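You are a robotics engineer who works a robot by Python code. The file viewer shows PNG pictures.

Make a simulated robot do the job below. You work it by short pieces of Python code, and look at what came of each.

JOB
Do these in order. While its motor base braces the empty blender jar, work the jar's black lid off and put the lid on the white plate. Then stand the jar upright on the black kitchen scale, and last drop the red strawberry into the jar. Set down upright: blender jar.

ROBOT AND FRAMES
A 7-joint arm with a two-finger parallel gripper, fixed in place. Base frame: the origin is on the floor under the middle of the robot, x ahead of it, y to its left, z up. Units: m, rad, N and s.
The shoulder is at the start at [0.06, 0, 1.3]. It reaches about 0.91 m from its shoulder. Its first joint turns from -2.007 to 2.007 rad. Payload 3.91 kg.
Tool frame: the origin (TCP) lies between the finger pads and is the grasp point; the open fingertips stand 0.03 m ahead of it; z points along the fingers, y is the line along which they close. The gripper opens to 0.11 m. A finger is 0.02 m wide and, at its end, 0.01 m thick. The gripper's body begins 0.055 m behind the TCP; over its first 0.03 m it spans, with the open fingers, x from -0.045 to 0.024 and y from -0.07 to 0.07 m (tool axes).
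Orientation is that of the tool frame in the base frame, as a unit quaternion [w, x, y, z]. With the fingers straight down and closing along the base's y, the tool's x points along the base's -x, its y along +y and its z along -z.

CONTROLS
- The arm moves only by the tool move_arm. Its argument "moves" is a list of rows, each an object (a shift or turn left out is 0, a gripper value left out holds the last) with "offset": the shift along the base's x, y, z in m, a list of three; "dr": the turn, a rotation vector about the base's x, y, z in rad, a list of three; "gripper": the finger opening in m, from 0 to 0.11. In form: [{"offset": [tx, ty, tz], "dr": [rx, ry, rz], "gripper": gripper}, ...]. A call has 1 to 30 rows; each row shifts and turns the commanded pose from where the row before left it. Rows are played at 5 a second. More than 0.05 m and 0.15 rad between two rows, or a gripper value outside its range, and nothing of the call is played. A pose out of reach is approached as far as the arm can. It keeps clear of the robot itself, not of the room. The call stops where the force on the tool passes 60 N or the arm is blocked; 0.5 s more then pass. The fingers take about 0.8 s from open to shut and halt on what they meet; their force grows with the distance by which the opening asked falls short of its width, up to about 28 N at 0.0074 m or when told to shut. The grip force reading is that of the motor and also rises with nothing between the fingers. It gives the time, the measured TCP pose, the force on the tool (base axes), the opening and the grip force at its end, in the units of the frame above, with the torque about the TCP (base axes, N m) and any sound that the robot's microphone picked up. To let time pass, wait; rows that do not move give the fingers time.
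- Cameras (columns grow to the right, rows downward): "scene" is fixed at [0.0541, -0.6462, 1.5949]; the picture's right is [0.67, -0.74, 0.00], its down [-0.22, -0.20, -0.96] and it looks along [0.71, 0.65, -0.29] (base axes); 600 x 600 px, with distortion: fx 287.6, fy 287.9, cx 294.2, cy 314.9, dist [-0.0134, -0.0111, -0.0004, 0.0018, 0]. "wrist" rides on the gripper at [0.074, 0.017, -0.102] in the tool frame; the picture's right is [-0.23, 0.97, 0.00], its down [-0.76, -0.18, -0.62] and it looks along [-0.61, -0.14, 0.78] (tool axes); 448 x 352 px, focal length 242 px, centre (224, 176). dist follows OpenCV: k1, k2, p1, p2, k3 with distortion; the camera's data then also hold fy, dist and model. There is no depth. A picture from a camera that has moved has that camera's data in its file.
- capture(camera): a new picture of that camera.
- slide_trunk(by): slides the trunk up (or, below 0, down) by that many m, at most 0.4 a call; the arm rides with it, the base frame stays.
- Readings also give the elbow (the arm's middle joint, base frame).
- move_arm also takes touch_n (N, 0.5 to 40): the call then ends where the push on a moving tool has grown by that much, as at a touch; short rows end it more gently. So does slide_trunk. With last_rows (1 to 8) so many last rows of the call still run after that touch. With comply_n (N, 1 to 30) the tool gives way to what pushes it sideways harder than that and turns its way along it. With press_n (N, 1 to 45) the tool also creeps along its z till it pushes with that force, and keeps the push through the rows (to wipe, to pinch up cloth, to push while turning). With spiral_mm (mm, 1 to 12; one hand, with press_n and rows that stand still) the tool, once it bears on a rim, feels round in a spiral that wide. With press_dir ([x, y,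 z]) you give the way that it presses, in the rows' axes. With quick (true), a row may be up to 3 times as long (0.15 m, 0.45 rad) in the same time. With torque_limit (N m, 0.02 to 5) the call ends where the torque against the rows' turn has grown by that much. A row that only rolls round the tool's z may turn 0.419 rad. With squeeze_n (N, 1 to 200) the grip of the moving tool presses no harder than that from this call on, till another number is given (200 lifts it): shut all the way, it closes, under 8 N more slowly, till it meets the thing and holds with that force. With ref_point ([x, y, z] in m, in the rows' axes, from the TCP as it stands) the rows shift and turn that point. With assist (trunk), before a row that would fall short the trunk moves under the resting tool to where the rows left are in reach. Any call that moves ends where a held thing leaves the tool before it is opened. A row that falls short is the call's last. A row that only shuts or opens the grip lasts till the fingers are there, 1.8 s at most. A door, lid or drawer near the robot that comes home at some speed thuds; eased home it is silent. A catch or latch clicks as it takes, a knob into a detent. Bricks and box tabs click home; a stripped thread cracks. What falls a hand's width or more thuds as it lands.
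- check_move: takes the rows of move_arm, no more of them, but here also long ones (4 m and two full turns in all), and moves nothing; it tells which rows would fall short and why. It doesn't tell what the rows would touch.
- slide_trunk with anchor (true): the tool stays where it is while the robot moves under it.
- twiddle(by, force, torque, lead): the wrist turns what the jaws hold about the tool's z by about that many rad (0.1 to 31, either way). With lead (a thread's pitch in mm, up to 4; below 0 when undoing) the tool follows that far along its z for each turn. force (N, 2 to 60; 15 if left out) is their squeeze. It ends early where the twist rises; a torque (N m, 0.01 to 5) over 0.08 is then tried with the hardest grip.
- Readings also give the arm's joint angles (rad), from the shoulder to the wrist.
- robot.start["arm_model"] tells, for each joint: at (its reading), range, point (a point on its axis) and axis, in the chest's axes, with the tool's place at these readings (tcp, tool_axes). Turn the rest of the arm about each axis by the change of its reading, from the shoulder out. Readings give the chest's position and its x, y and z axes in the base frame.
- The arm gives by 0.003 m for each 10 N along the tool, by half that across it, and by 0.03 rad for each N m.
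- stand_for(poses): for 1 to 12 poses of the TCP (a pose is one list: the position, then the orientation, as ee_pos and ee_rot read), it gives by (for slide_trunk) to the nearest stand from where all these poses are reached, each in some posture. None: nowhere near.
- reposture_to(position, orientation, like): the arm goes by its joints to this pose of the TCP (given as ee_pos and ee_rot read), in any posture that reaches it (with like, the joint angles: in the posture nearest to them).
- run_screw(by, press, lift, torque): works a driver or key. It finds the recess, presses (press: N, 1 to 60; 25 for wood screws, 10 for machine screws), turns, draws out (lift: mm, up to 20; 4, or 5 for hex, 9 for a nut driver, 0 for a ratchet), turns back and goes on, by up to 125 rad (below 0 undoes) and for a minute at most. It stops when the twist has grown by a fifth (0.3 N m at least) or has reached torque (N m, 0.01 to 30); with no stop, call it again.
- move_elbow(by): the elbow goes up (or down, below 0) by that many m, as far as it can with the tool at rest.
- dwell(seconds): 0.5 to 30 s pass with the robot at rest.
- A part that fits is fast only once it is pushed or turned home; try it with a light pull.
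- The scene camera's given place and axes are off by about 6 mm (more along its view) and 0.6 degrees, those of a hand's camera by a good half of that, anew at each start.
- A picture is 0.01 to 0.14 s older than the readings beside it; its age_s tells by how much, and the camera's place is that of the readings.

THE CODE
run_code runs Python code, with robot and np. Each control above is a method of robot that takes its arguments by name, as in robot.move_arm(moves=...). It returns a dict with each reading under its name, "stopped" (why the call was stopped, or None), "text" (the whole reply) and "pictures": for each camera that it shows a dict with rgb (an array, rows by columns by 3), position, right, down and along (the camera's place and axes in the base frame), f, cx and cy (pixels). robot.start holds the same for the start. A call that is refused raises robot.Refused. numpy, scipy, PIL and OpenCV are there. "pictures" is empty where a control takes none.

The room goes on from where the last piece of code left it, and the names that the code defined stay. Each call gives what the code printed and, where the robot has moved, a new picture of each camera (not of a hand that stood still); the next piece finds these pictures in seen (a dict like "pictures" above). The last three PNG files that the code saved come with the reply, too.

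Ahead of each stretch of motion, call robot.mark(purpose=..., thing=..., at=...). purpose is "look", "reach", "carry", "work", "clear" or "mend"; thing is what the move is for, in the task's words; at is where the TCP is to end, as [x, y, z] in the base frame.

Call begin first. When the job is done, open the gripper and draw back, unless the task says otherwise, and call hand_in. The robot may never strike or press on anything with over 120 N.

Request:
begin()

```text
The code runs in /workdir/runs/start0.
clock: 0.0
ee_pos: [0.32, -0.2006, 1.6408]
ee_rot: [0.0, -0.001, 1.0, 0.0]
ft_force: [-0.4, 0.0, 0.1]
torque: [0.0, -0.03, 0.0]
finger_gap: 0.11
grasp_force: 0.1
joint angles: [0.344, 0.054, -0.344, 1.105, 0.019, 1.984, -0.679]
elbow: [0.108, -0.0291, 1.684]
trunk travel left (down, up): [-0.885, 0.105]
chest position: [-0.0001, -0.0006, 1.3001]
chest axes: [[1.0, 0.0004, -0.0001], [-0.0004, 1.0, 0.0], [0.0001, 0.0, 1.0]]
at 0 s; pictures: scene, wrist
```

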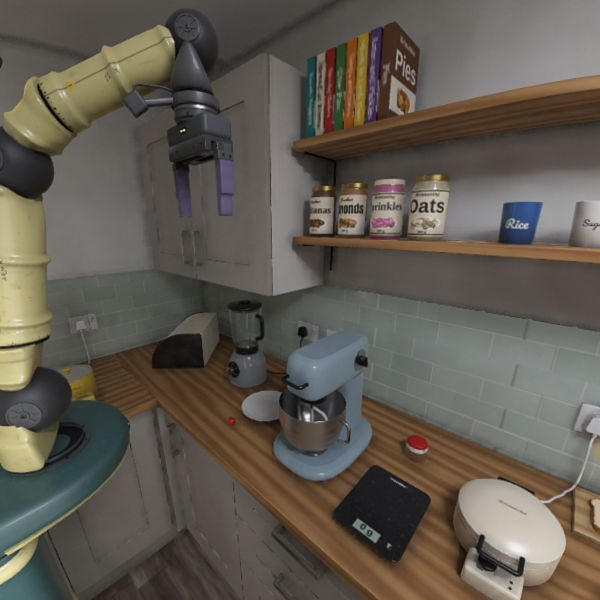

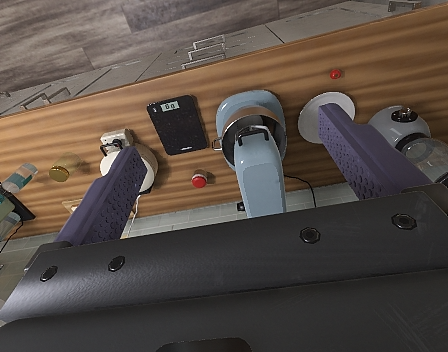

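```python
import cv2, json
from PIL import Image
print(robot.start.keys())
for k,v in robot.start.items():
    if k!='pictures': print(k, v)
for c,p in robot.start['pictures'].items():
    print(c,{k:v for k,v in p.items() if k!='rgb'})
S0=robot.start['pictures']['scene']; W0=robot.start['pictures']['wrist']
def crop(p,x0,y0,x1,y1,s,name):
    im=p['rgb'] if isinstance(p,dict) else p
    im=np.asarray(im).astype(np.uint8)
    Image.fromarray(im[y0:y1,x0:x1]).resize(((x1-x0)*s,(y1-y0)*s),Image.BICUBIC).save(name)
crop(S0,200,285,310,445,7,'a.png')
crop(W0,288,50,448,210,6,'b.png')
```

```text
dict_keys(['stopped', 'text', 'clock', 'ee_pos', 'ee_rot', 'ft_force', 'torque', 'finger_gap', 'grasp_force', 'joint angles', 'elbow', 'trunk travel left (down, up)', 'chest position', 'chest axes', 'pictures', 'arm_model'])
stopped None
text clock: 0.0
ee_pos: [0.32, -0.2006, 1.6408]
ee_rot: [0.0, -0.001, 1.0, 0.0]
ft_force: [-0.4, 0.0, 0.1]
torque: [0.0, -0.03, 0.0]
finger_gap: 0.11
grasp_force: 0.1
joint angles: [0.344, 0.054, -0.344, 1.105, 0.019, 1.984, -0.679]
elbow: [0.108, -0.0291, 1.684]
trunk travel left (down, up): [-0.885, 0.105]
chest position: [-0.0001, -0.0006, 1.3001]
chest axes: [[1.0, 0.0004, -0.0001], [-0.0004, 1.0, 0.0], [0.0001, 0.0, 1.0]]
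clock 0.0
ee_pos [0.32, -0.2006, 1.6408]
ee_rot [0.0, -0.001, 1.0, 0.0]
ft_force [-0.4, 0.0, 0.1]
torque [0.0, -0.03, 0.0]
finger_gap 0.11
grasp_force 0.1
joint angles [0.344, 0.054, -0.344, 1.105, 0.019, 1.984, -0.679]
elbow [0.108, -0.0291, 1.684]
trunk travel left (down, up) [-0.885, 0.105]
chest position [-0.0001, -0.0006, 1.3001]
chest axes [[1.0, 0.0004, -0.0001], [-0.0004, 1.0, 0.0], [0.0001, 0.0, 1.0]]
arm_model {'at': [0.34331, 0.05498, -0.344, 1.10532, 0.0199, 1.98444, -0.67893], 'range': [[-1.95477, 1.95477], [-0.31416, 2.70526], [-2.56563, 2.56563], [0.03491, 2.56563], [-2.86234, 2.86234], [-2.00713, 2.00713], [-3.00197, 3.00197]], 'point': [[0.0599, 0.0, -0.0998], [0.0598, 0.0, 0.0002], [0.0658, -0.0022, 0.1166], [0.1088, -0.031, 0.3862], [0.1686, -0.0782, 0.4606], [0.3196, -0.1999, 0.5458], [0.3196, -0.2, 0.4758]], 'axis': [[0.0001, 0.0, -1.0], [0.3365, 0.9417, 0.0], [0.0515, -0.0185, 0.9985], [0.6339, 0.7732, -0.0184], [0.7127, -0.5747, 0.4022], [0.6278, 0.7784, -0.0002], [0.0, -0.0003, -1.0]], 'slides': [False, False, False, False, False, False, False], 'tcp': [0.3196, -0.2, 0.3408], 'tool_axes': [[-1.0, -0.0003, 0.0], [-0.0003, 1.0, -0.0003], [0.0, -0.0003, -1.0]]}
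scene {'position': array([ 0.0541, -0.6462,  1.5949]), 'right': array([ 0.6749, -0.7379,  0.    ]), 'down': array([-0.2157, -0.1973, -0.9563]), 'along': array([ 0.7057,  0.6454, -0.2923]), 'f': 287.6, 'cx': 294.2, 'cy': 314.9, 'fy': 287.9, 'dist': array([-0.0134, -0.0111, -0.0004,  0.0018,  0.    ]), 'model': 'radial', 'age_s': 0.067}
wrist {'position': array([ 0.2459, -0.1828,  1.7416]), 'right': array([2.250e-01, 9.744e-01, 2.000e-04]), 'down': array([ 0.7622, -0.1761,  0.6229]), 'along': array([ 0.607 , -0.14  , -0.7823]), 'f': 241.9, 'cx': 224.0, 'cy': 176.0, 'age_s': 0.088}
at 0 s; pictures: a.png, b.png
```

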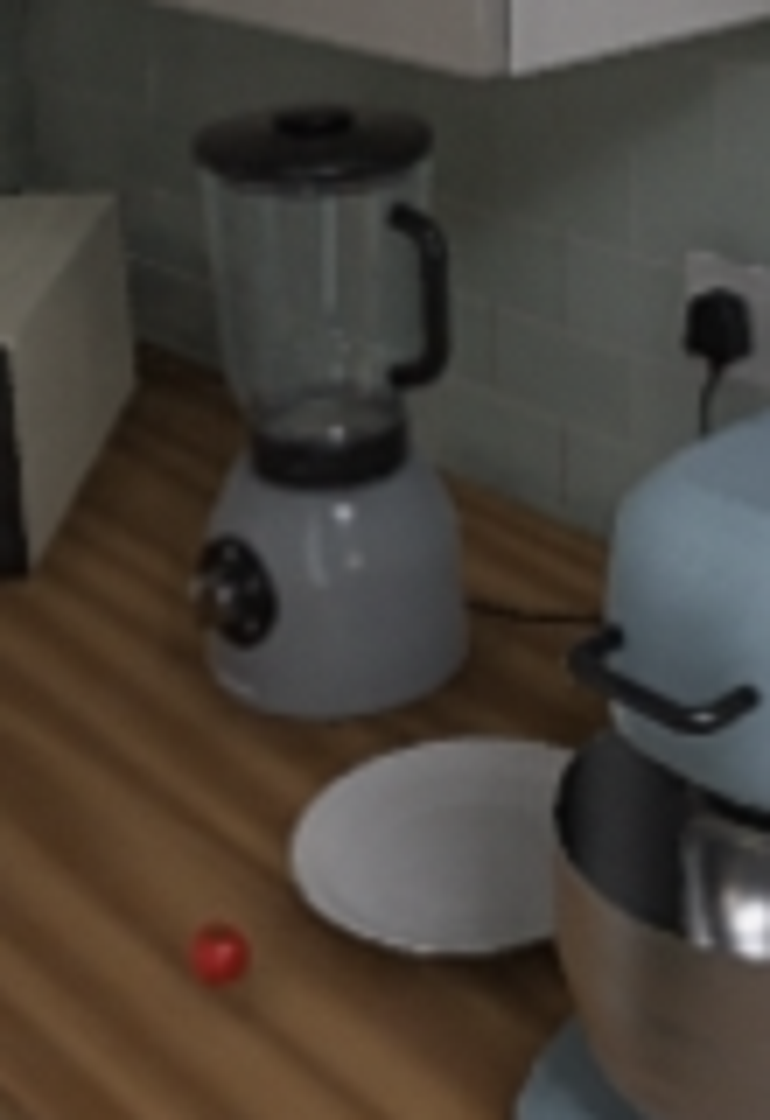

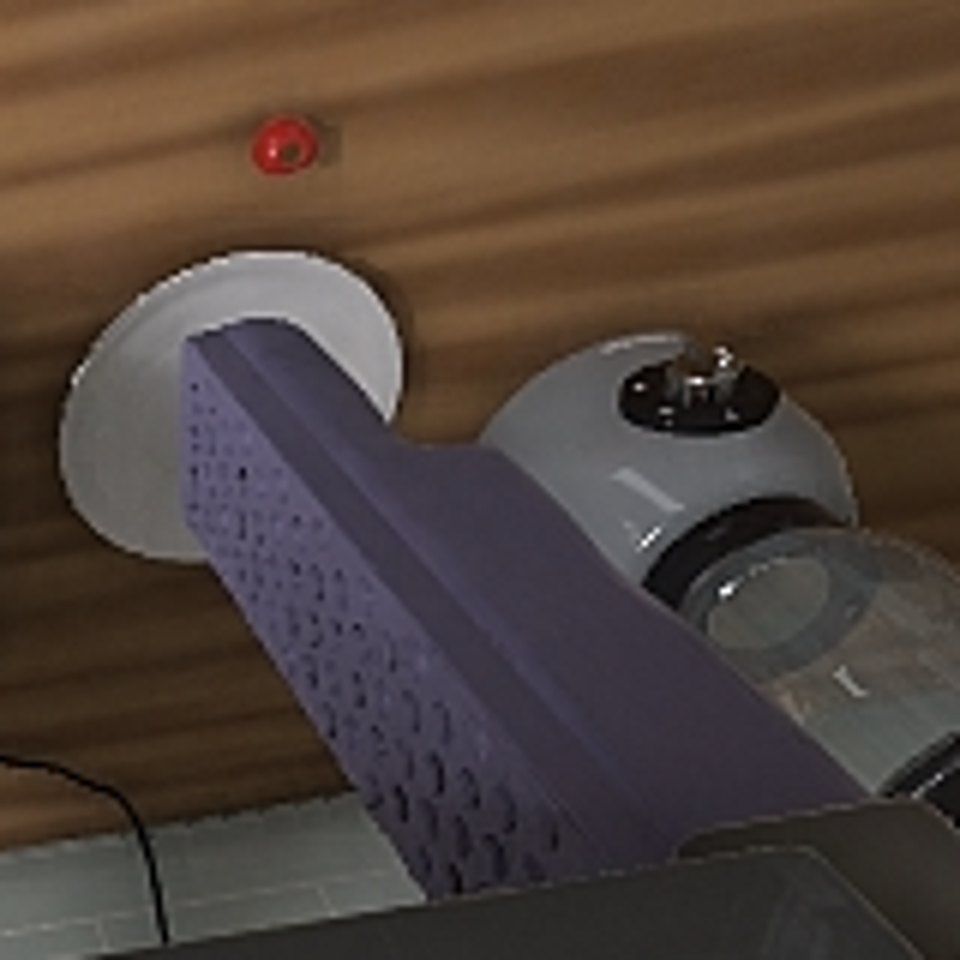

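```python
def ray(p,u,v):
    if 'dist' in p:
        K=np.array([[p['f'],0,p['cx']],[0,p['fy'],p['cy']],[0,0,1]])
        x,y=cv2.undistortPoints(np.array([[[u,v]]],float),K,np.array(p['dist']))[0,0]
    else:
        x=(u-p['cx'])/p['f'];y=(v-p['cy'])/p['f']
    d=np.array(p['right'])*x+np.array(p['down'])*y+np.array(p['along'])
    return np.array(p['position'],float),d/np.linalg.norm(d)
def proj(p,X):
    X=np.atleast_2d(np.array(X,float))-np.array(p['position'])
    c=np.stack([X@p['right'],X@p['down'],X@p['along']],1)
    if 'dist' in p:
        K=np.array([[p['f'],0,p['cx']],[0,p['fy'],p['cy']],[0,0,1]])
        return cv2.projectPoints(c,np.zeros(3),np.zeros(3),K,np.array(p['dist']))[0][:,0]
    return np.stack([c[:,0]/c[:,2]*p['f']+p['cx'],c[:,1]/c[:,2]*p['f']+p['cy']],1)
def tri(*obs):
    A=np.zeros((3,3));b=np.zeros(3)
    rs=[ray(*o) for o in obs]
    for o,d in rs:
        M=np.eye(3)-np.outer(d,d);A+=M;b+=M@o
    X=np.linalg.solve(A,b)
    return X.round(4),[round(float(np.linalg.norm(np.cross(X-o,d))),4) for o,d in rs]
def onz(p,u,v,z):
    o,d=ray(p,u,v);return (o+d*(z-o[2])/d[2]).round(4)
def onx(p,u,v,x):
    o,d=ray(p,u,v);return (o+d*(x-o[0])/d[0]).round(4)
def avg(cam,n=8):
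    ps=[robot.capture(camera=cam)['pictures'][cam] for i in range(n)]
    p=dict(ps[-1]);p['rgb']=np.mean([q['rgb'].astype(float) for q in ps],0).round().astype(np.uint8);return p
def gcrop(p,x0,y0,x1,y1,s,name,gamma=1.0,step=10,pts=None,lines=None):
    im=(255*(np.asarray(p['rgb'])/255.)**gamma).astype(np.uint8)
    im=np.array(Image.fromarray(im[y0:y1,x0:x1]).resize(((x1-x0)*s,(y1-y0)*s),Image.BICUBIC))
    T=lambda u,v:(int(round((u-x0+.5)*s)),int(round((v-y0+.5)*s)))
    for u in range((x0//step+1)*step,x1,step):
        a=T(u,y0);cv2.line(im,(a[0],0),(a[0],8),(255,255,0),1);cv2.putText(im,str(u),(a[0]-12,20),0,0.38,(255,255,0),1)
    for v in range((y0//step+1)*step,y1,step):
        a=T(x0,v);cv2.line(im,(0,a[1]),(8,a[1]),(255,255,0),1);cv2.putText(im,str(v),(10,a[1]+4),0,0.38,(255,255,0),1)
    if pts is not None:
        for u,v in pts: cv2.circle(im,T(u,v),1,(0,255,0),-1)
    Image.fromarray(im).save(name)
S0=avg('scene');W0=avg('wrist')
print('berry',tri((S0,231,421),(W0,335,74)))
print('knob',tri((S0,231,370),(W0,405,112)))
gcrop(S0,320,420,450,570,6,'a.png',0.7)
gcrop(W0,130,80,290,230,6,'b.png',0.7)
gcrop(S0,215,290,280,395,10,'c.png',0.6)
```

```text
berry (array([0.5488, 0.1153, 0.9256]), [0.0009, 0.0009])
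knob (array([0.6949, 0.3131, 1.0023]), [0.0012, 0.0012])
at 0 s; pictures: a.png, b.png, c.png
```

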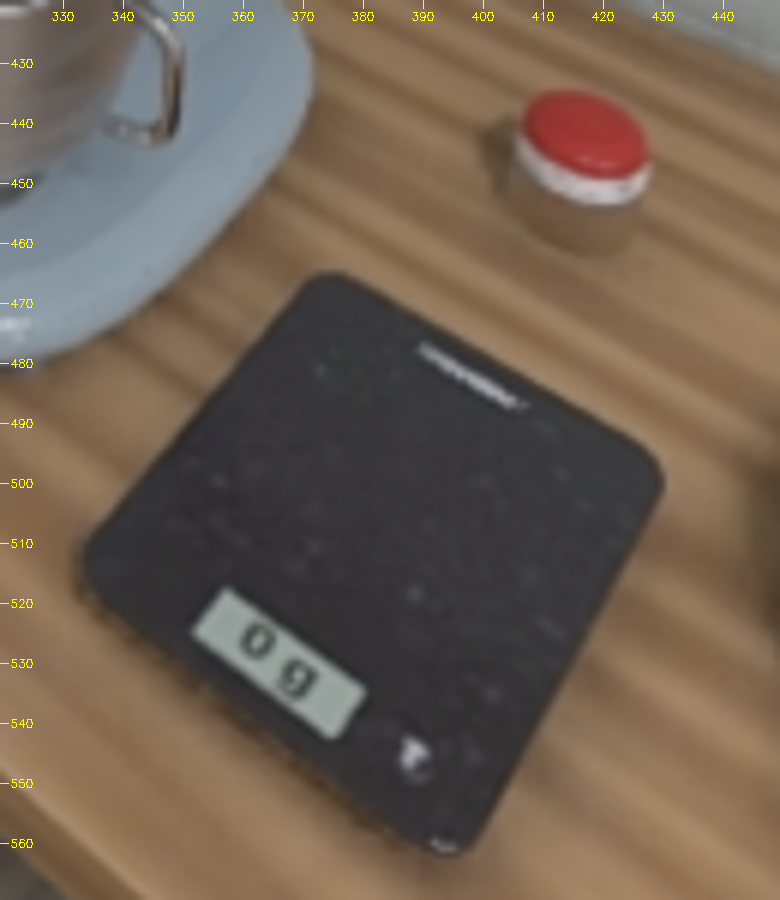

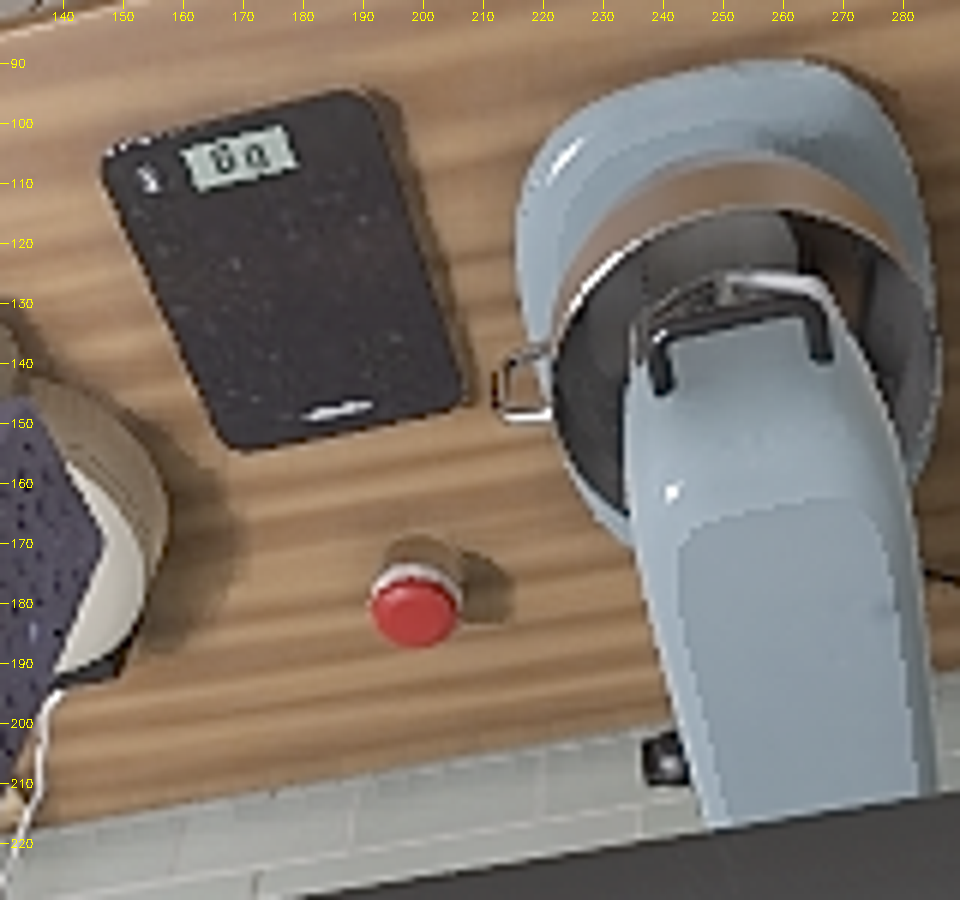

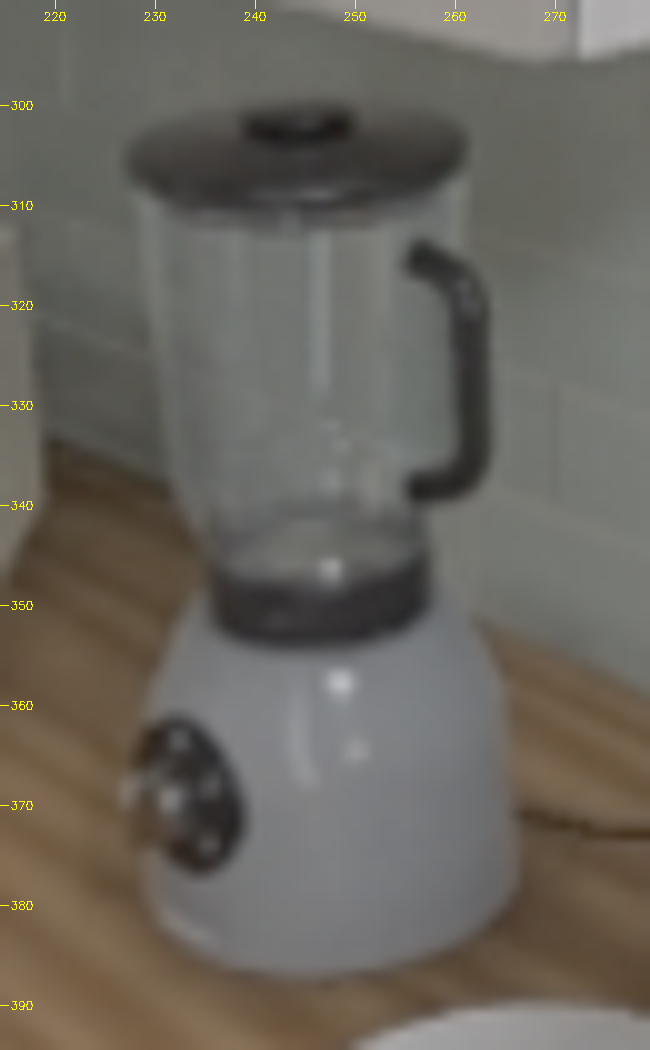

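```python
print('disp1',tri((S0,357,517.5),(W0,177,100.3)))
print('disp2',tri((S0,351.5,524.5),(W0,177,100.3)))
print('disp1b',tri((S0,357,517.5),(W0,179.3,107)))
print('disp3',tri((S0,375,543),(W0,159.8,104.3)))
print('disp4',tri((S0,380.5,535),(W0,162.5,111.5)))
print('logo',tri((S0,397.5,482.3),(W0,186,147.7)))
print('redlid',tri((S0,417,441.5),(W0,198.5,181.5)))
for uv in [(146,105),(190,93),(208,147),(167,156)]: print(onz(W0,*uv,0.93))
for uv in [(396,565),(331,514),(374,463),(432,497)]: print(onz(S0,*uv,0.93))
gcrop(S0,260,320,390,490,6,'a.png',0.7)
gcrop(W0,340,85,448,205,8,'b.png',0.7)
gcrop(S0,120,30,360,330,3,'c.png',0.7,step=20)
```

```text
disp1 (array([ 0.5193, -0.4124,  0.9384]), [0.0071, 0.0071])
disp2 (array([ 0.5149, -0.4105,  0.9254]), [0.0024, 0.0024])
disp1b (array([ 0.5394, -0.4108,  0.925 ]), [0.0026, 0.0026])
disp3 (array([ 0.5137, -0.4729,  0.926 ]), [0.0035, 0.0035])
disp4 (array([ 0.5402, -0.4736,  0.9249]), [0.0044, 0.0044])
logo (array([ 0.7029, -0.4407,  0.9262]), [0.003, 0.003])
redlid (array([ 0.8542, -0.4323,  0.9609]), [0.0019, 0.0019])
[ 0.5072 -0.5213  0.93  ]
[ 0.5016 -0.3592  0.93  ]
[ 0.7201 -0.3564  0.93  ]
[ 0.7238 -0.5284  0.93  ]
[ 0.4952 -0.527   0.93  ]
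[ 0.4983 -0.3603  0.93  ]
[ 0.7147 -0.3607  0.93  ]
[ 0.7111 -0.5271  0.93  ]
at 0 s; pictures: a.png, b.png, c.png
```

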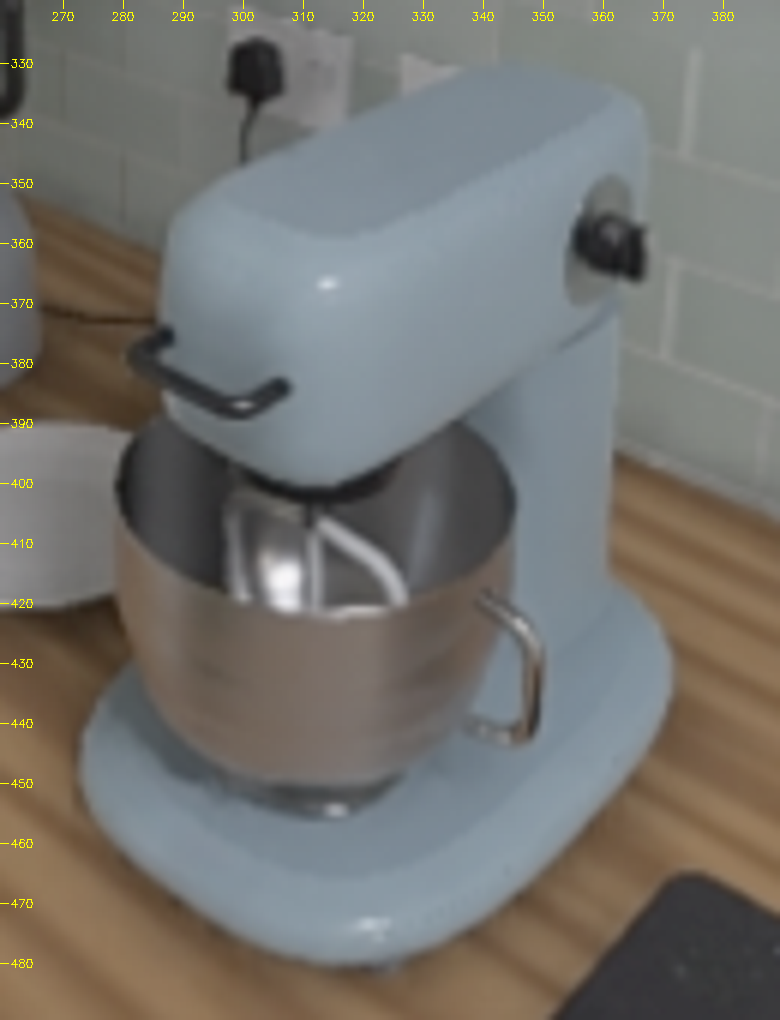

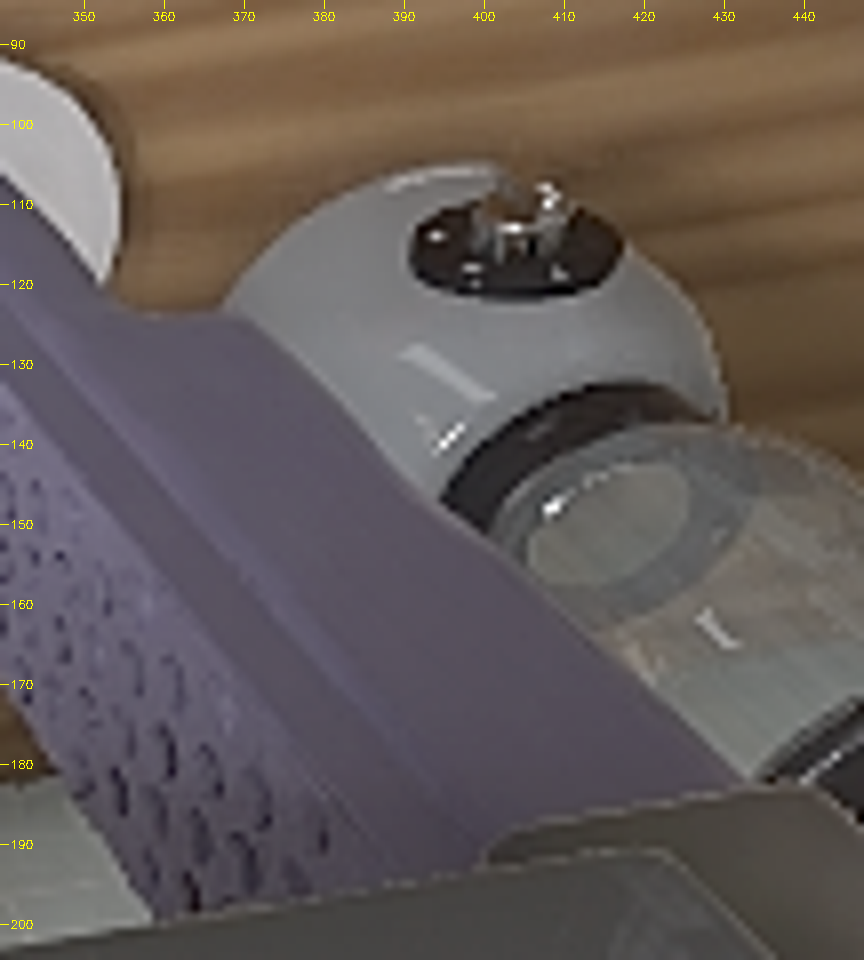

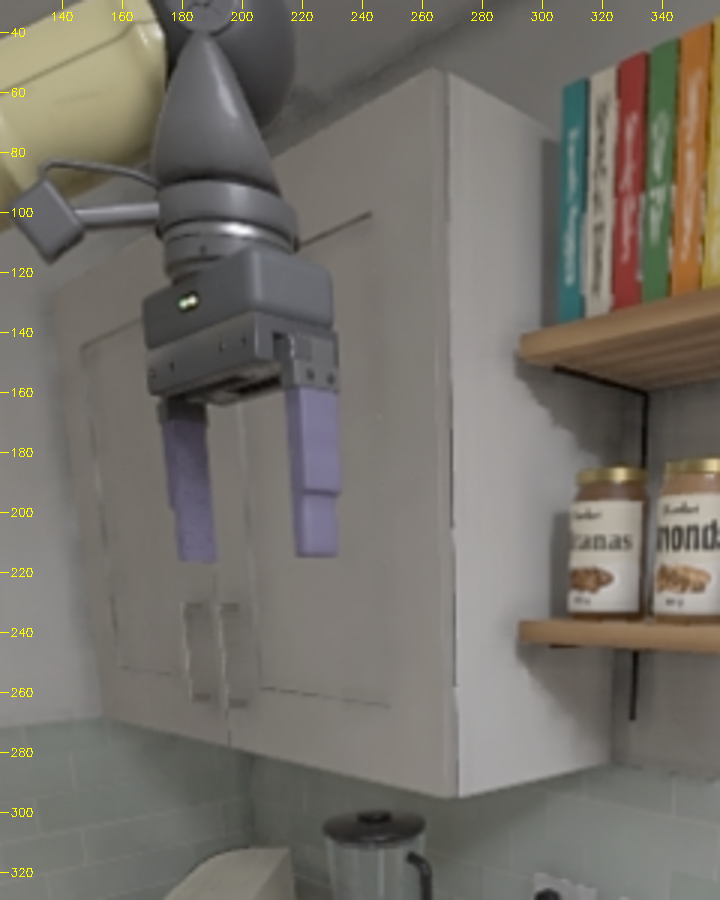

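```python
zc=0.908
print('wall/counter',onz(W0,140,217,zc),onz(W0,230,201.5,zc),onz(S0,370,397,zc),onz(S0,440,428,zc))
print('front edge',onz(S0,322,549,zc),onz(W0,135,84,zc))
for xw in (1.0,1.03,1.06):
    B=onx(S0,322,284,xw);print('cup back',B)
    o,d=ray(S0,271,295); print(' front by y',o+d*(B[1]-o[1])/d[1],' by z',onz(S0,271,295,B[2]))
print('jar floor',tri((S0,246.5,345),(W0,415.5,150)))
print('dial plate',tri((S0,233.5,369),(W0,404,115.5)))
print('mixer handle',tri((S0,287,375.5),(W0,266.5,139)),tri((S0,306.5,384),(W0,240,144.5)))
print('plate',[onz(W0,*uv,0.925) for uv in [(298,125),(333,92),(355,111),(320,143.5)]])
print('plate',[onz(S0,*uv,0.925) for uv in [(241.5,406),(268,390),(263,421)]])
print('base bottom',[onz(S0,*uv,zc) for uv in [(229,378),(246,387),(266.5,377)]])
```

```text
wall/counter [ 1.0564 -0.8088  0.908 ] [ 1.0519 -0.3391  0.908 ] [ 1.0526 -0.1671  0.908 ] [ 1.0419 -0.4499  0.908 ]
front edge [ 0.4306 -0.3852  0.908 ] [ 0.4375 -0.5357  0.908 ]
cup back [1.     0.0629 1.3689]
 front by y [0.71142606 0.0629     1.37171355]  by z [0.7197 0.0718 1.3689]
cup back [1.03   0.0854 1.3618]
 front by y [0.73228325 0.0854     1.36463176]  by z [0.7406 0.0944 1.3618]
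cup back [1.06   0.1079 1.3546]
 front by y [0.75314045 0.1079     1.35754997]  by z [0.7618 0.1173 1.3546]
jar floor (array([0.7879, 0.3165, 1.0892]), [0.0015, 0.0015])
dial plate (array([0.7075, 0.3126, 1.0024]), [0.0014, 0.0014])
mixer handle (array([ 0.5726, -0.1462,  1.1983]), [0.0014, 0.0014]) (array([ 0.5741, -0.2155,  1.1981]), [0.0008, 0.0008])
plate [array([ 0.7064, -0.0083,  0.925 ]), array([0.6088, 0.1118, 0.925 ]), array([0.6966, 0.1913, 0.925 ]), array([0.806 , 0.0722, 0.925 ])]
plate [array([0.6309, 0.1617, 0.925 ]), array([0.7802, 0.1708, 0.925 ]), array([0.627 , 0.0311, 0.925 ])]
base bottom [array([0.7442, 0.4063, 0.908 ]), array([0.7484, 0.2828, 0.908 ]), array([0.8719, 0.2819, 0.908 ])]
at 0 s; pictures: none, as the robot has not moved
```

```python
def ony(p,u,v,y):
    o,d=ray(p,u,v);return (o+d*(y-o[1])/d[1]).round(4)
def circ(c,r,z,n=60):
    t=np.linspace(0,2*np.pi,n,endpoint=False);return np.stack([c[0]+r*np.cos(t),c[1]+r*np.sin(t),0*t+z],1)
for uv in [(244.3,301),(244.3,303),(244.2,305.3),(246.5,345),(246.7,349.5),(247.8,377)]:
    print(uv,ony(S0,*uv,0.316))
for uv in [(256,315),(261.5,320),(262,335),(256,338.3)]:
    print('handle',uv,onx(S0,*uv,0.788))
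C=(0.788,0.316)
pts=np.vstack([proj(S0,circ(C,r,z)) for r,z in [(0.073,1.273),(0.024,1.289),(0.049,1.07),(0.085,0.91)]])
gcrop(S0,215,290,280,395,10,'a.png',0.6,pts=pts)
pts=np.vstack([proj(W0,circ(C,r,z)) for r,z in [(0.073,1.273),(0.024,1.289),(0.049,1.07),(0.085,0.91)]])
gcrop(W0,340,85,448,205,8,'b.png',0.7,pts=pts)
gcrop(S0,222,292,268,320,20,'c.png',0.5,step=5)
```

```text
(244.3, 301) [0.7899 0.316  1.2925]
(244.3, 303) [0.7893 0.316  1.2838]
(244.2, 305.3) [0.7882 0.316  1.2739]
(246.5, 345) [0.7893 0.316  1.0897]
(246.7, 349.5) [0.789  0.316  1.0678]
(247.8, 377) [0.7868 0.316  0.93  ]
handle (256, 315) [0.788  0.2397 1.2462]
handle (261.5, 320) [0.788  0.206  1.2318]
handle (262, 335) [0.788  0.2062 1.1663]
handle (256, 338.3) [0.788 0.246 1.141]
at 0 s; pictures: a.png, b.png, c.png
```

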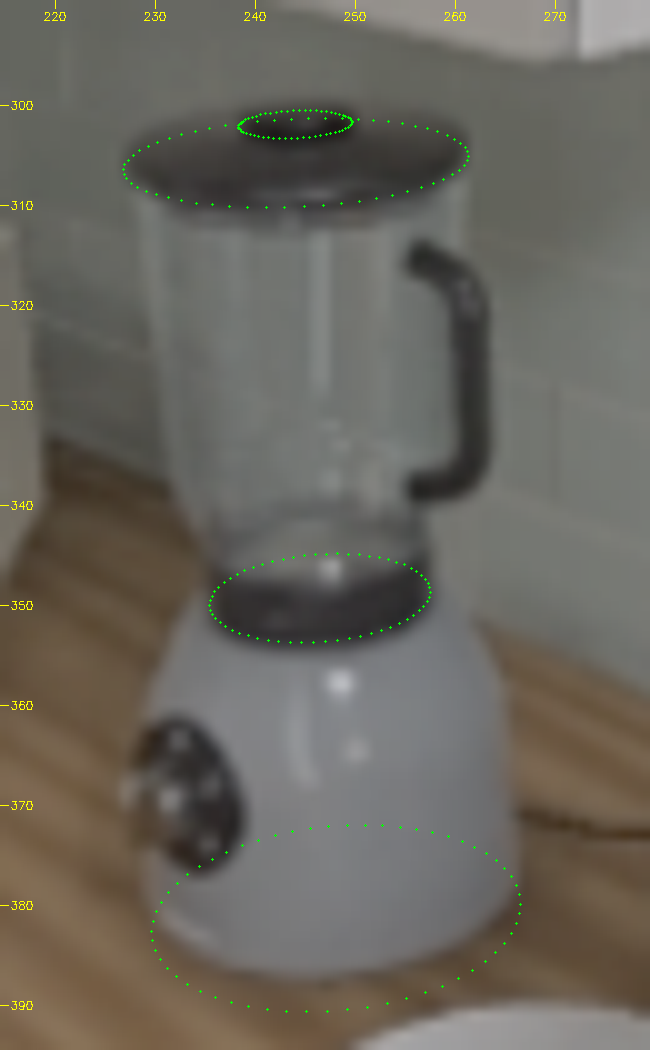

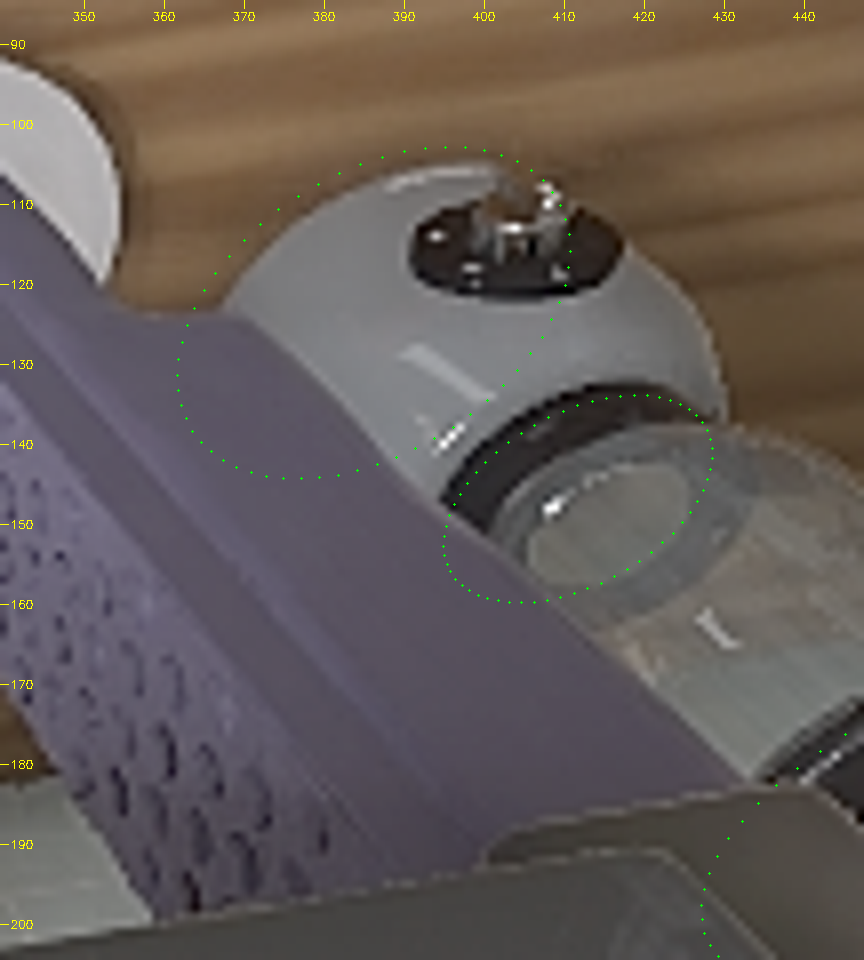

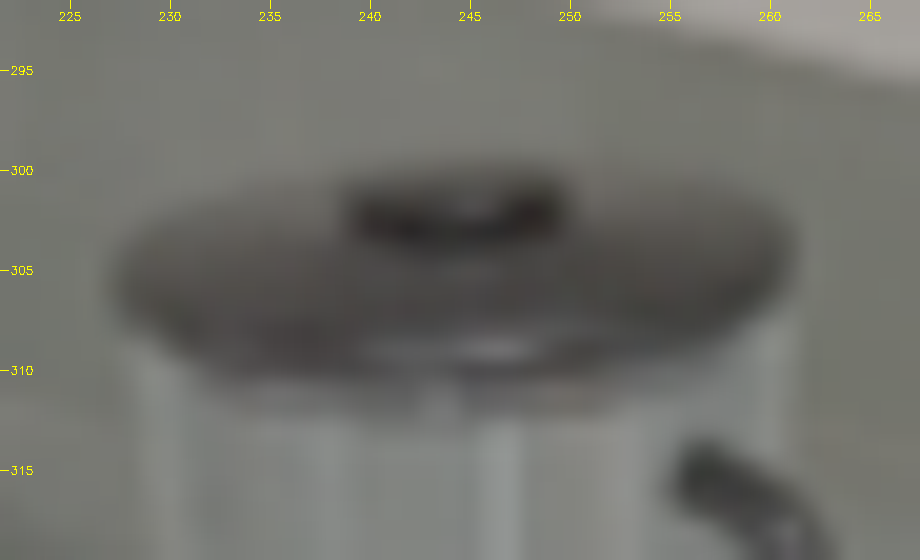

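```python
from scipy.spatial.transform import Rotation as Rot
def q2R(q): return Rot.from_quat([q[1],q[2],q[3],q[0]]).as_matrix()
def R2q(R):
    x,y,z,w=Rot.from_matrix(R).as_quat();return [float(w),float(x),float(y),float(z)]
P0=np.array(robot.start['ee_pos']);R0=q2R(robot.start['ee_rot'])
def box(x,y,z,n=12):
    out=[]
    for t in np.linspace(0,1,n):
        for a in (0,1):
            for b in (0,1):
                out+= [[x[0]+t*(x[1]-x[0]),y[a],z[b]],[x[a],y[0]+t*(y[1]-y[0]),z[b]],[x[a],y[b],z[0]+t*(z[1]-z[0])]]
    return np.array(out)
loc=np.vstack([box((-.045,.024),(-.07,.07),(-.085,-.055)),box((-.01,.01),(.055,.065),(-.055,.03)),box((-.01,.01),(-.065,-.055),(-.055,.03)),[[0.074,0.017,-0.102],[0,0,-0.205],[0,0,-.135]]])
pts=proj(S0,P0+loc@R0.T)
print(pts[-3:])
gcrop(S0,110,0,260,230,5,'a.png',0.7,pts=pts)
gcrop(S0,115,70,185,130,14,'b.png',0.7,pts=pts[-3:])
gcrop(S0,0,0,300,600,2,'c.png',0.7,step=50)
```

```text
[[141.63486924 116.61672964]
 [190.76914997  46.320356  ]
 [194.41338923 101.19040965]]
at 0 s; pictures: a.png, b.png, c.png
```

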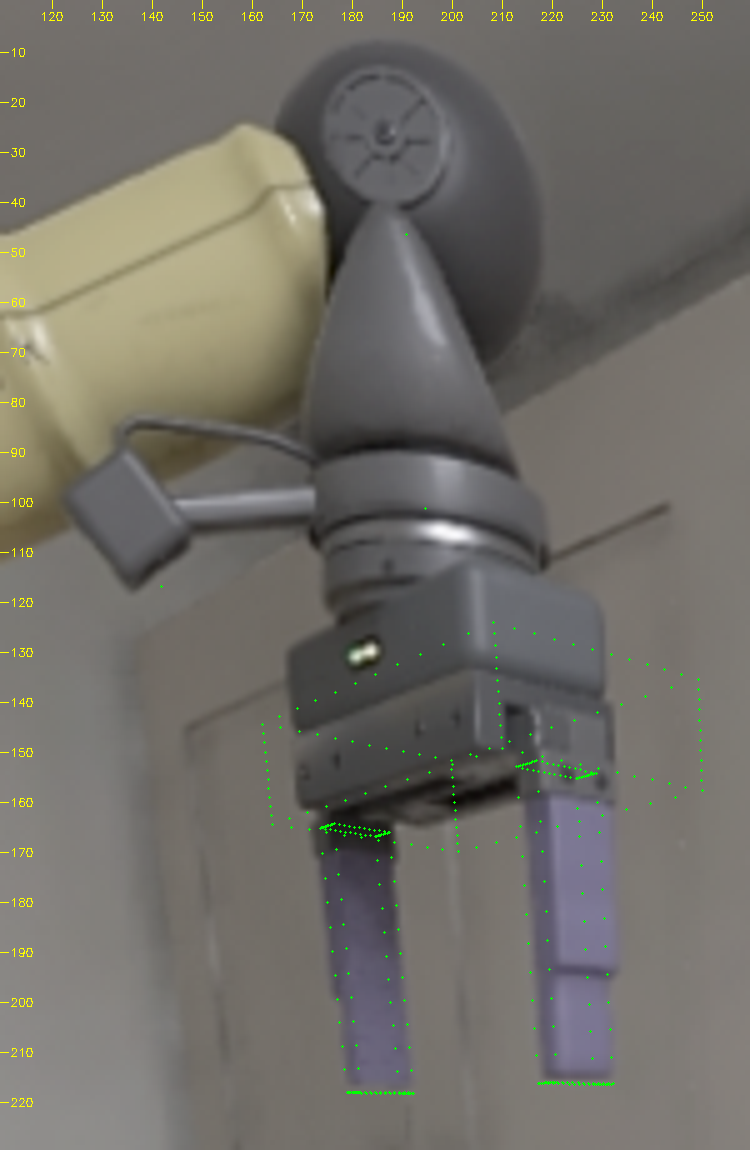

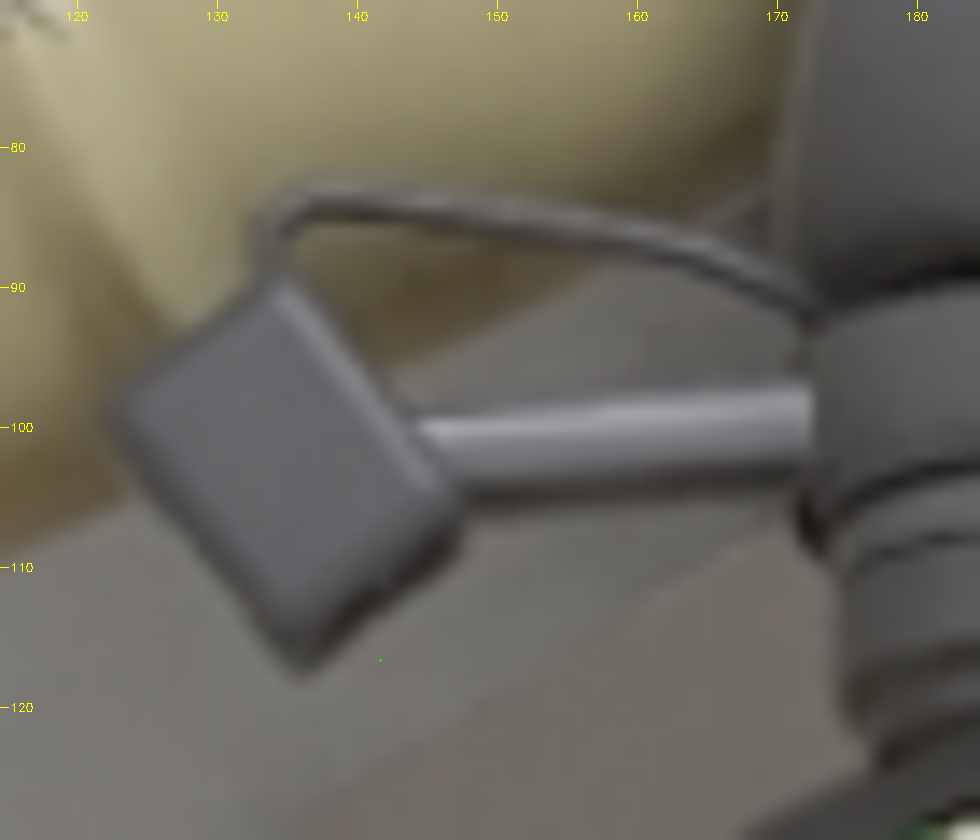

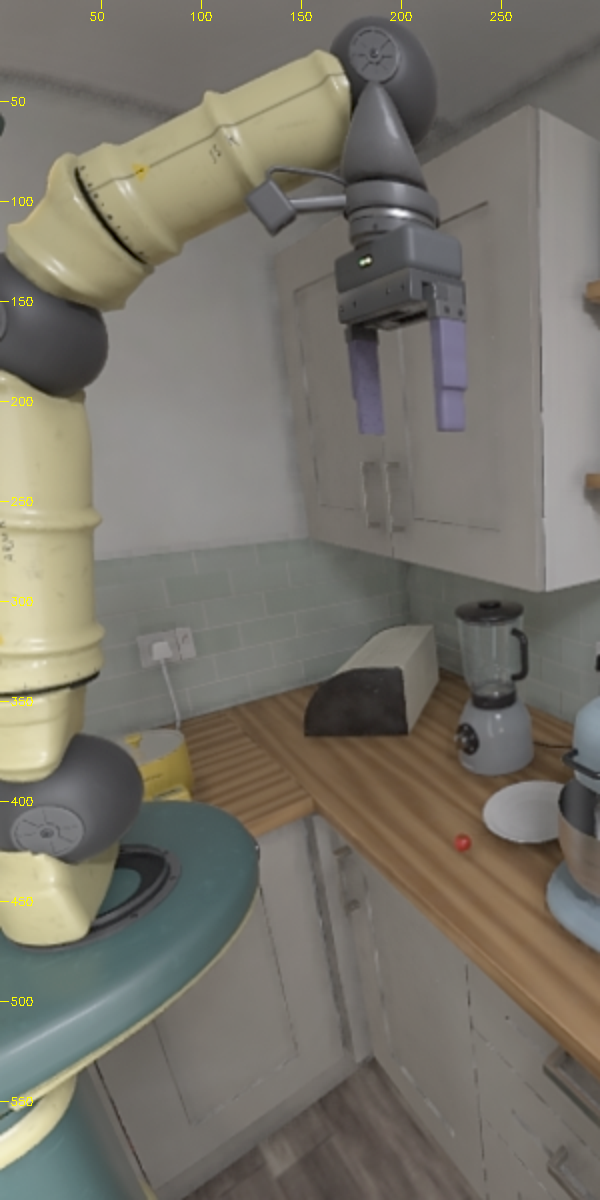

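```python
AM=robot.start['arm_model']
q_at=np.array(AM['at']);RNG=np.array(AM['range']);PT=np.array(AM['point']);AX=np.array(AM['axis']);AX/=np.linalg.norm(AX,axis=1)[:,None]
def fk(q,chest=(0,-0.0006,1.3001)):
    R=np.eye(3);t=np.zeros(3);pts=[]
    for i in range(7):
        pts.append(R@PT[i]+t+chest)
        Ri=Rot.from_rotvec(AX[i]*(q[i]-q_at[i])).as_matrix()
        t=R@(PT[i]-Ri@PT[i])+t;R=R@Ri
    return R@np.array(AM['tcp'])+t+chest,R@np.array(AM['tool_axes']).T,np.array(pts)
def ori(yaw,pitch,up=True,roll=0):
    y,p=np.radians([yaw,pitch])
    z=np.array([np.cos(y)*np.cos(p),np.sin(y)*np.cos(p),-np.sin(p)])
    yy=np.array([-np.sin(y),np.cos(y),0])*(-1 if up else 1)
    return np.stack([np.cross(yy,z),yy,z],1)@Rot.from_rotvec([0,0,np.radians(roll)]).as_matrix()
from scipy.optimize import least_squares
def ik(P,R,q0,chest=(0,-0.0006,1.3001),w=0.01):
    def f(q):
        p,r,_=fk(q,chest);return np.r_[(p-P)*5,Rot.from_matrix(r@R.T).as_rotvec(),w*(q-q0)]
    s=least_squares(f,np.clip(q0,RNG[:,0]+1e-3,RNG[:,1]-1e-3),bounds=(RNG[:,0],RNG[:,1]))
    return s.x,np.linalg.norm(s.fun[:6])
np.set_printoptions(precision=3,suppress=True,linewidth=160)
print('door',[ony(S0,u,v,0.104) for u,v in [(268,295.3),(272.3,294.8),(322,284),(265,52),(269,53)]])
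print('handles',[onx(S0,u,v,0.733) for u,v in [(201,263),(199,232),(195.5,277),(154,268)]])
poses={'lid':([0.766,0.316,1.30],ori(0,20)),'plate':([0.68,0.09,0.96],ori(0,20)),'plate30':([0.685,0.08,0.96],ori(30,20)),'h60':([0.788,0.206,1.2],ori(60,30)),'h45':([0.788,0.206,1.2],ori(45,35)),'sc0':([0.55,-0.52,1.07],ori(0,30)),'sc-40':([0.5,-0.47,1.07],ori(-40,30))}
for k,(P,R) in poses.items():
    for s in ([0,0.8,0,1.0,1.2,0.6,1.9],[0,0.8,0,1.0,-1.2,0.6,-1.9],[0,0.8,0,1.0,-1.2,-0.6,-1.9],[0,0.8,0,1.0,1.2,-0.6,1.9]):
        q,e=ik(np.array(P),R,np.array(s));print(k,q,round(e,3),fk(q)[2][3])
    print(robot.stand_for(poses=[list(P)+R2q(R)])['text'])
```

```text
door [array([0.735, 0.104, 1.36 ]), array([0.756, 0.104, 1.358]), array([1.055, 0.104, 1.356]), array([0.745, 0.104, 2.09 ]), array([0.761, 0.104, 2.093])]
handles [array([0.733, 0.545, 1.44 ]), array([0.733, 0.538, 1.575]), array([0.733, 0.607, 1.37 ]), array([0.733, 1.077, 1.37 ])]
lid [-0.605  0.892 -0.097  1.284  1.267 -0.502  2.197] 0.0 [0.33  0.182 1.515]
lid [-0.433  0.9    0.222  1.283 -1.976  0.656 -1.05 ] 0.0 [0.353 0.144 1.513]
lid [-0.612  0.892 -0.11   1.283 -1.869  0.495 -0.943] 0.001 [0.329 0.183 1.515]
lid [-0.426  0.902  0.236  1.284  1.161 -0.663  2.088] 0.0 [0.354 0.143 1.513]
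by: 0.0
plate [ 0.01   1.402  0.274  1.733  0.133 -1.232  2.855] 0.0 [0.449 0.006 1.33 ]
plate [-0.426  1.402 -0.27   1.732 -2.862  1.122  0.267] 0.002 [0.418 0.151 1.33 ]
plate [-0.463  1.413 -0.319  1.733  0.284 -1.11  -2.821] 0.0 [0.413 0.163 1.326]
plate [ 0.049  1.414  0.323  1.733  0.117 -1.238  2.804] 0.0 [ 0.449 -0.008  1.326]
by: 0.0
plate30 [-0.164  1.409 -0.261  1.654  2.657  1.256  0.284] 0.0 [0.445 0.053 1.327]
plate30 [-0.036  1.386 -0.092  1.654 -0.551 -1.178 -3.002] 0.0 [0.448 0.01  1.335]
plate30 [-0.101  1.395 -0.177  1.654 -0.519 -1.218 -2.93 ] 0.0 [0.447 0.032 1.332]
plate30 [ 0.339  1.445  0.403  1.654 -0.674 -0.911  2.847] 0.0 [ 0.432 -0.116  1.315]
by: 0.0
h60 [0.009 1.102 0.202 1.071 1.2   0.714 1.263] 0.0 [0.423 0.004 1.443]
h60 [-0.038  1.095  0.097  1.071 -1.845 -0.764 -1.904] 0.0 [0.422 0.017 1.445]
h60 [-0.143  1.097 -0.133  1.071 -1.657 -0.877 -1.932] 0.0 [0.42  0.046 1.444]
h60 [0.106 1.13  0.422 1.071 0.967 0.615 1.348] 0.0 [ 0.425 -0.024  1.435]
by: 0.0
h45 [-0.037  1.008  0.206  1.234  1.292  0.407  1.33 ] 0.0 [0.407 0.02  1.477]
h45 [-0.088  1.001  0.107  1.234 -1.756 -0.459 -1.843] 0.0 [0.405 0.034 1.479]
h45 [-0.213  1.002 -0.134  1.234 -1.578 -0.588 -1.867] 0.0 [0.4   0.068 1.478]
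h45 [0.077 1.04  0.436 1.234 0.996 0.292 1.481] 0.0 [ 0.412 -0.012  1.468]
by: 0.0
sc0 [ 0.989  1.245 -0.077  1.212  1.664  0.883  0.824] 0.0 [ 0.266 -0.32   1.389]
sc0 [ 1.047  1.244  0.034  1.213 -1.557 -0.816 -2.323] 0.0 [ 0.251 -0.329  1.39 ]
sc0 [ 0.88   1.264 -0.289  1.213 -1.331 -1.011 -2.291] 0.0 [ 0.294 -0.301  1.383]
sc0 [1.243 1.287 0.42  1.212 1.243 0.583 0.877] 0.0 [ 0.197 -0.358  1.376]
by: -0.1
sc-40 [ 1.225  1.121  0.497  1.851 -0.017 -0.755  2.627] 0.0 [ 0.2   -0.337  1.439]
sc-40 [ 0.467  1.139 -0.546  1.851 -0.32  -0.917 -2.516] 0.0 [ 0.378 -0.183  1.434]
sc-40 [ 0.403  1.178 -0.641  1.851 -0.332 -0.945 -2.415] 0.0 [ 0.392 -0.167  1.421]
sc-40 [ 1.22   1.119  0.49   1.851 -0.02  -0.755  2.635] 0.0 [ 0.202 -0.336  1.44 ]
by: 0.0
at 0 s; pictures: scene, wrist
```

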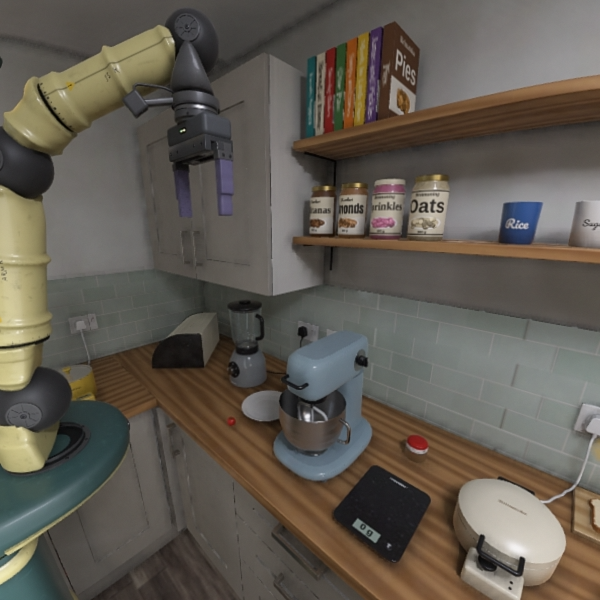

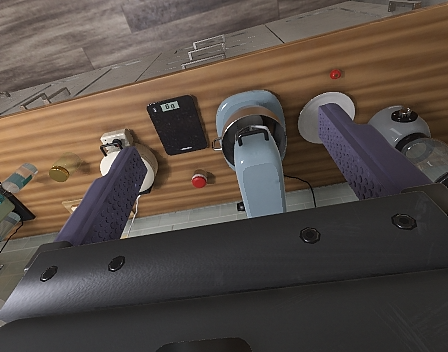

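```python
P1=np.array([0.57,0.25,1.37]);R1=ori(0,18)
q1,e=ik(P1,R1,np.array([-0.4,0.5,0.1,1.6,-1.9,0.7,-1.05]));print(q1,e)
qs=np.array(robot.start['joint angles'])
for t in np.linspace(0,1,11):
    p,r,pts=fk(qs+(q1-qs)*t);print(p,r[:,2],'wrist',pts[5],'dev',np.linalg.norm(np.cross(p-P0,(P1-P0)/np.linalg.norm(P1-P0))).round(3))
```

```text
[-0.482  0.377  0.234  2.08  -2.127  0.848 -0.664] 0.00016392302088020992
[ 0.319 -0.201  1.641] [ 0.001 -0.002 -1.   ] wrist [ 0.319 -0.2    1.846] dev 0.001
[ 0.346 -0.211  1.608] [-0.125 -0.169 -0.978] wrist [ 0.372 -0.176  1.808] dev 0.039
[ 0.376 -0.216  1.581] [-0.204 -0.365 -0.908] wrist [ 0.418 -0.141  1.767] dev 0.073
[ 0.411 -0.213  1.561] [-0.209 -0.569 -0.795] wrist [ 0.454 -0.096  1.724] dev 0.102
[ 0.453 -0.198  1.546] [-0.123 -0.747 -0.653] wrist [ 0.478 -0.045  1.68 ] dev 0.127
[ 0.501 -0.167  1.533] [ 0.049 -0.864 -0.501] wrist [0.491 0.01  1.635] dev 0.148
[ 0.549 -0.116  1.516] [ 0.284 -0.887 -0.364] wrist [0.49  0.066 1.591] dev 0.161
[ 0.589 -0.043  1.494] [ 0.542 -0.798 -0.265] wrist [0.478 0.121 1.548] dev 0.158
[0.611 0.048 1.462] [ 0.77  -0.599 -0.22 ] wrist [0.453 0.171 1.507] dev 0.134
[0.606 0.15  1.42 ] [ 0.919 -0.317 -0.236] wrist [0.418 0.215 1.469] dev 0.081
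[0.57 0.25 1.37] [ 0.951 -0.    -0.309] wrist [0.375 0.25  1.433] dev 0.0
at 0 s; pictures: none, as the robot has not moved
```

```python
robot.mark(purpose='reach',thing="the jar's black lid",at=[0.766,0.316,1.30])
r=robot.reposture_to(position=list(map(float,P1)),orientation=R2q(R1),like=list(map(float,q1)))
print(r['text']);last=r
S1=avg('scene');W1=avg('wrist')
gcrop(W1,0,0,448,260,3,'a.png',0.7,step=20)
gcrop(S1,90,220,290,360,5,'b.png',0.7,step=20)
```

```text
clock: 4.8
ee_pos: [0.5714, 0.2499, 1.3713]
ee_rot: [-0.001, 0.808, 0.001, 0.589]
ft_force: [0.8, 1.1, 0.2]
torque: [0.0, -0.01, -0.03]
finger_gap: 0.11
grasp_force: 0.2
joint angles: [-0.497, 0.374, 0.211, 2.084, -2.133, 0.841, -0.654]
elbow: [0.2111, 0.0915, 1.649]
trunk travel left (down, up): [-0.885, 0.105]
chest position: [0.0, -0.0006, 1.3001]
chest axes: [[1.0, 0.0, -0.0001], [0.0, 1.0, 0.0], [0.0001, 0.0, 1.0]]
at 5 s; pictures: scene, wrist, a.png, b.png
```

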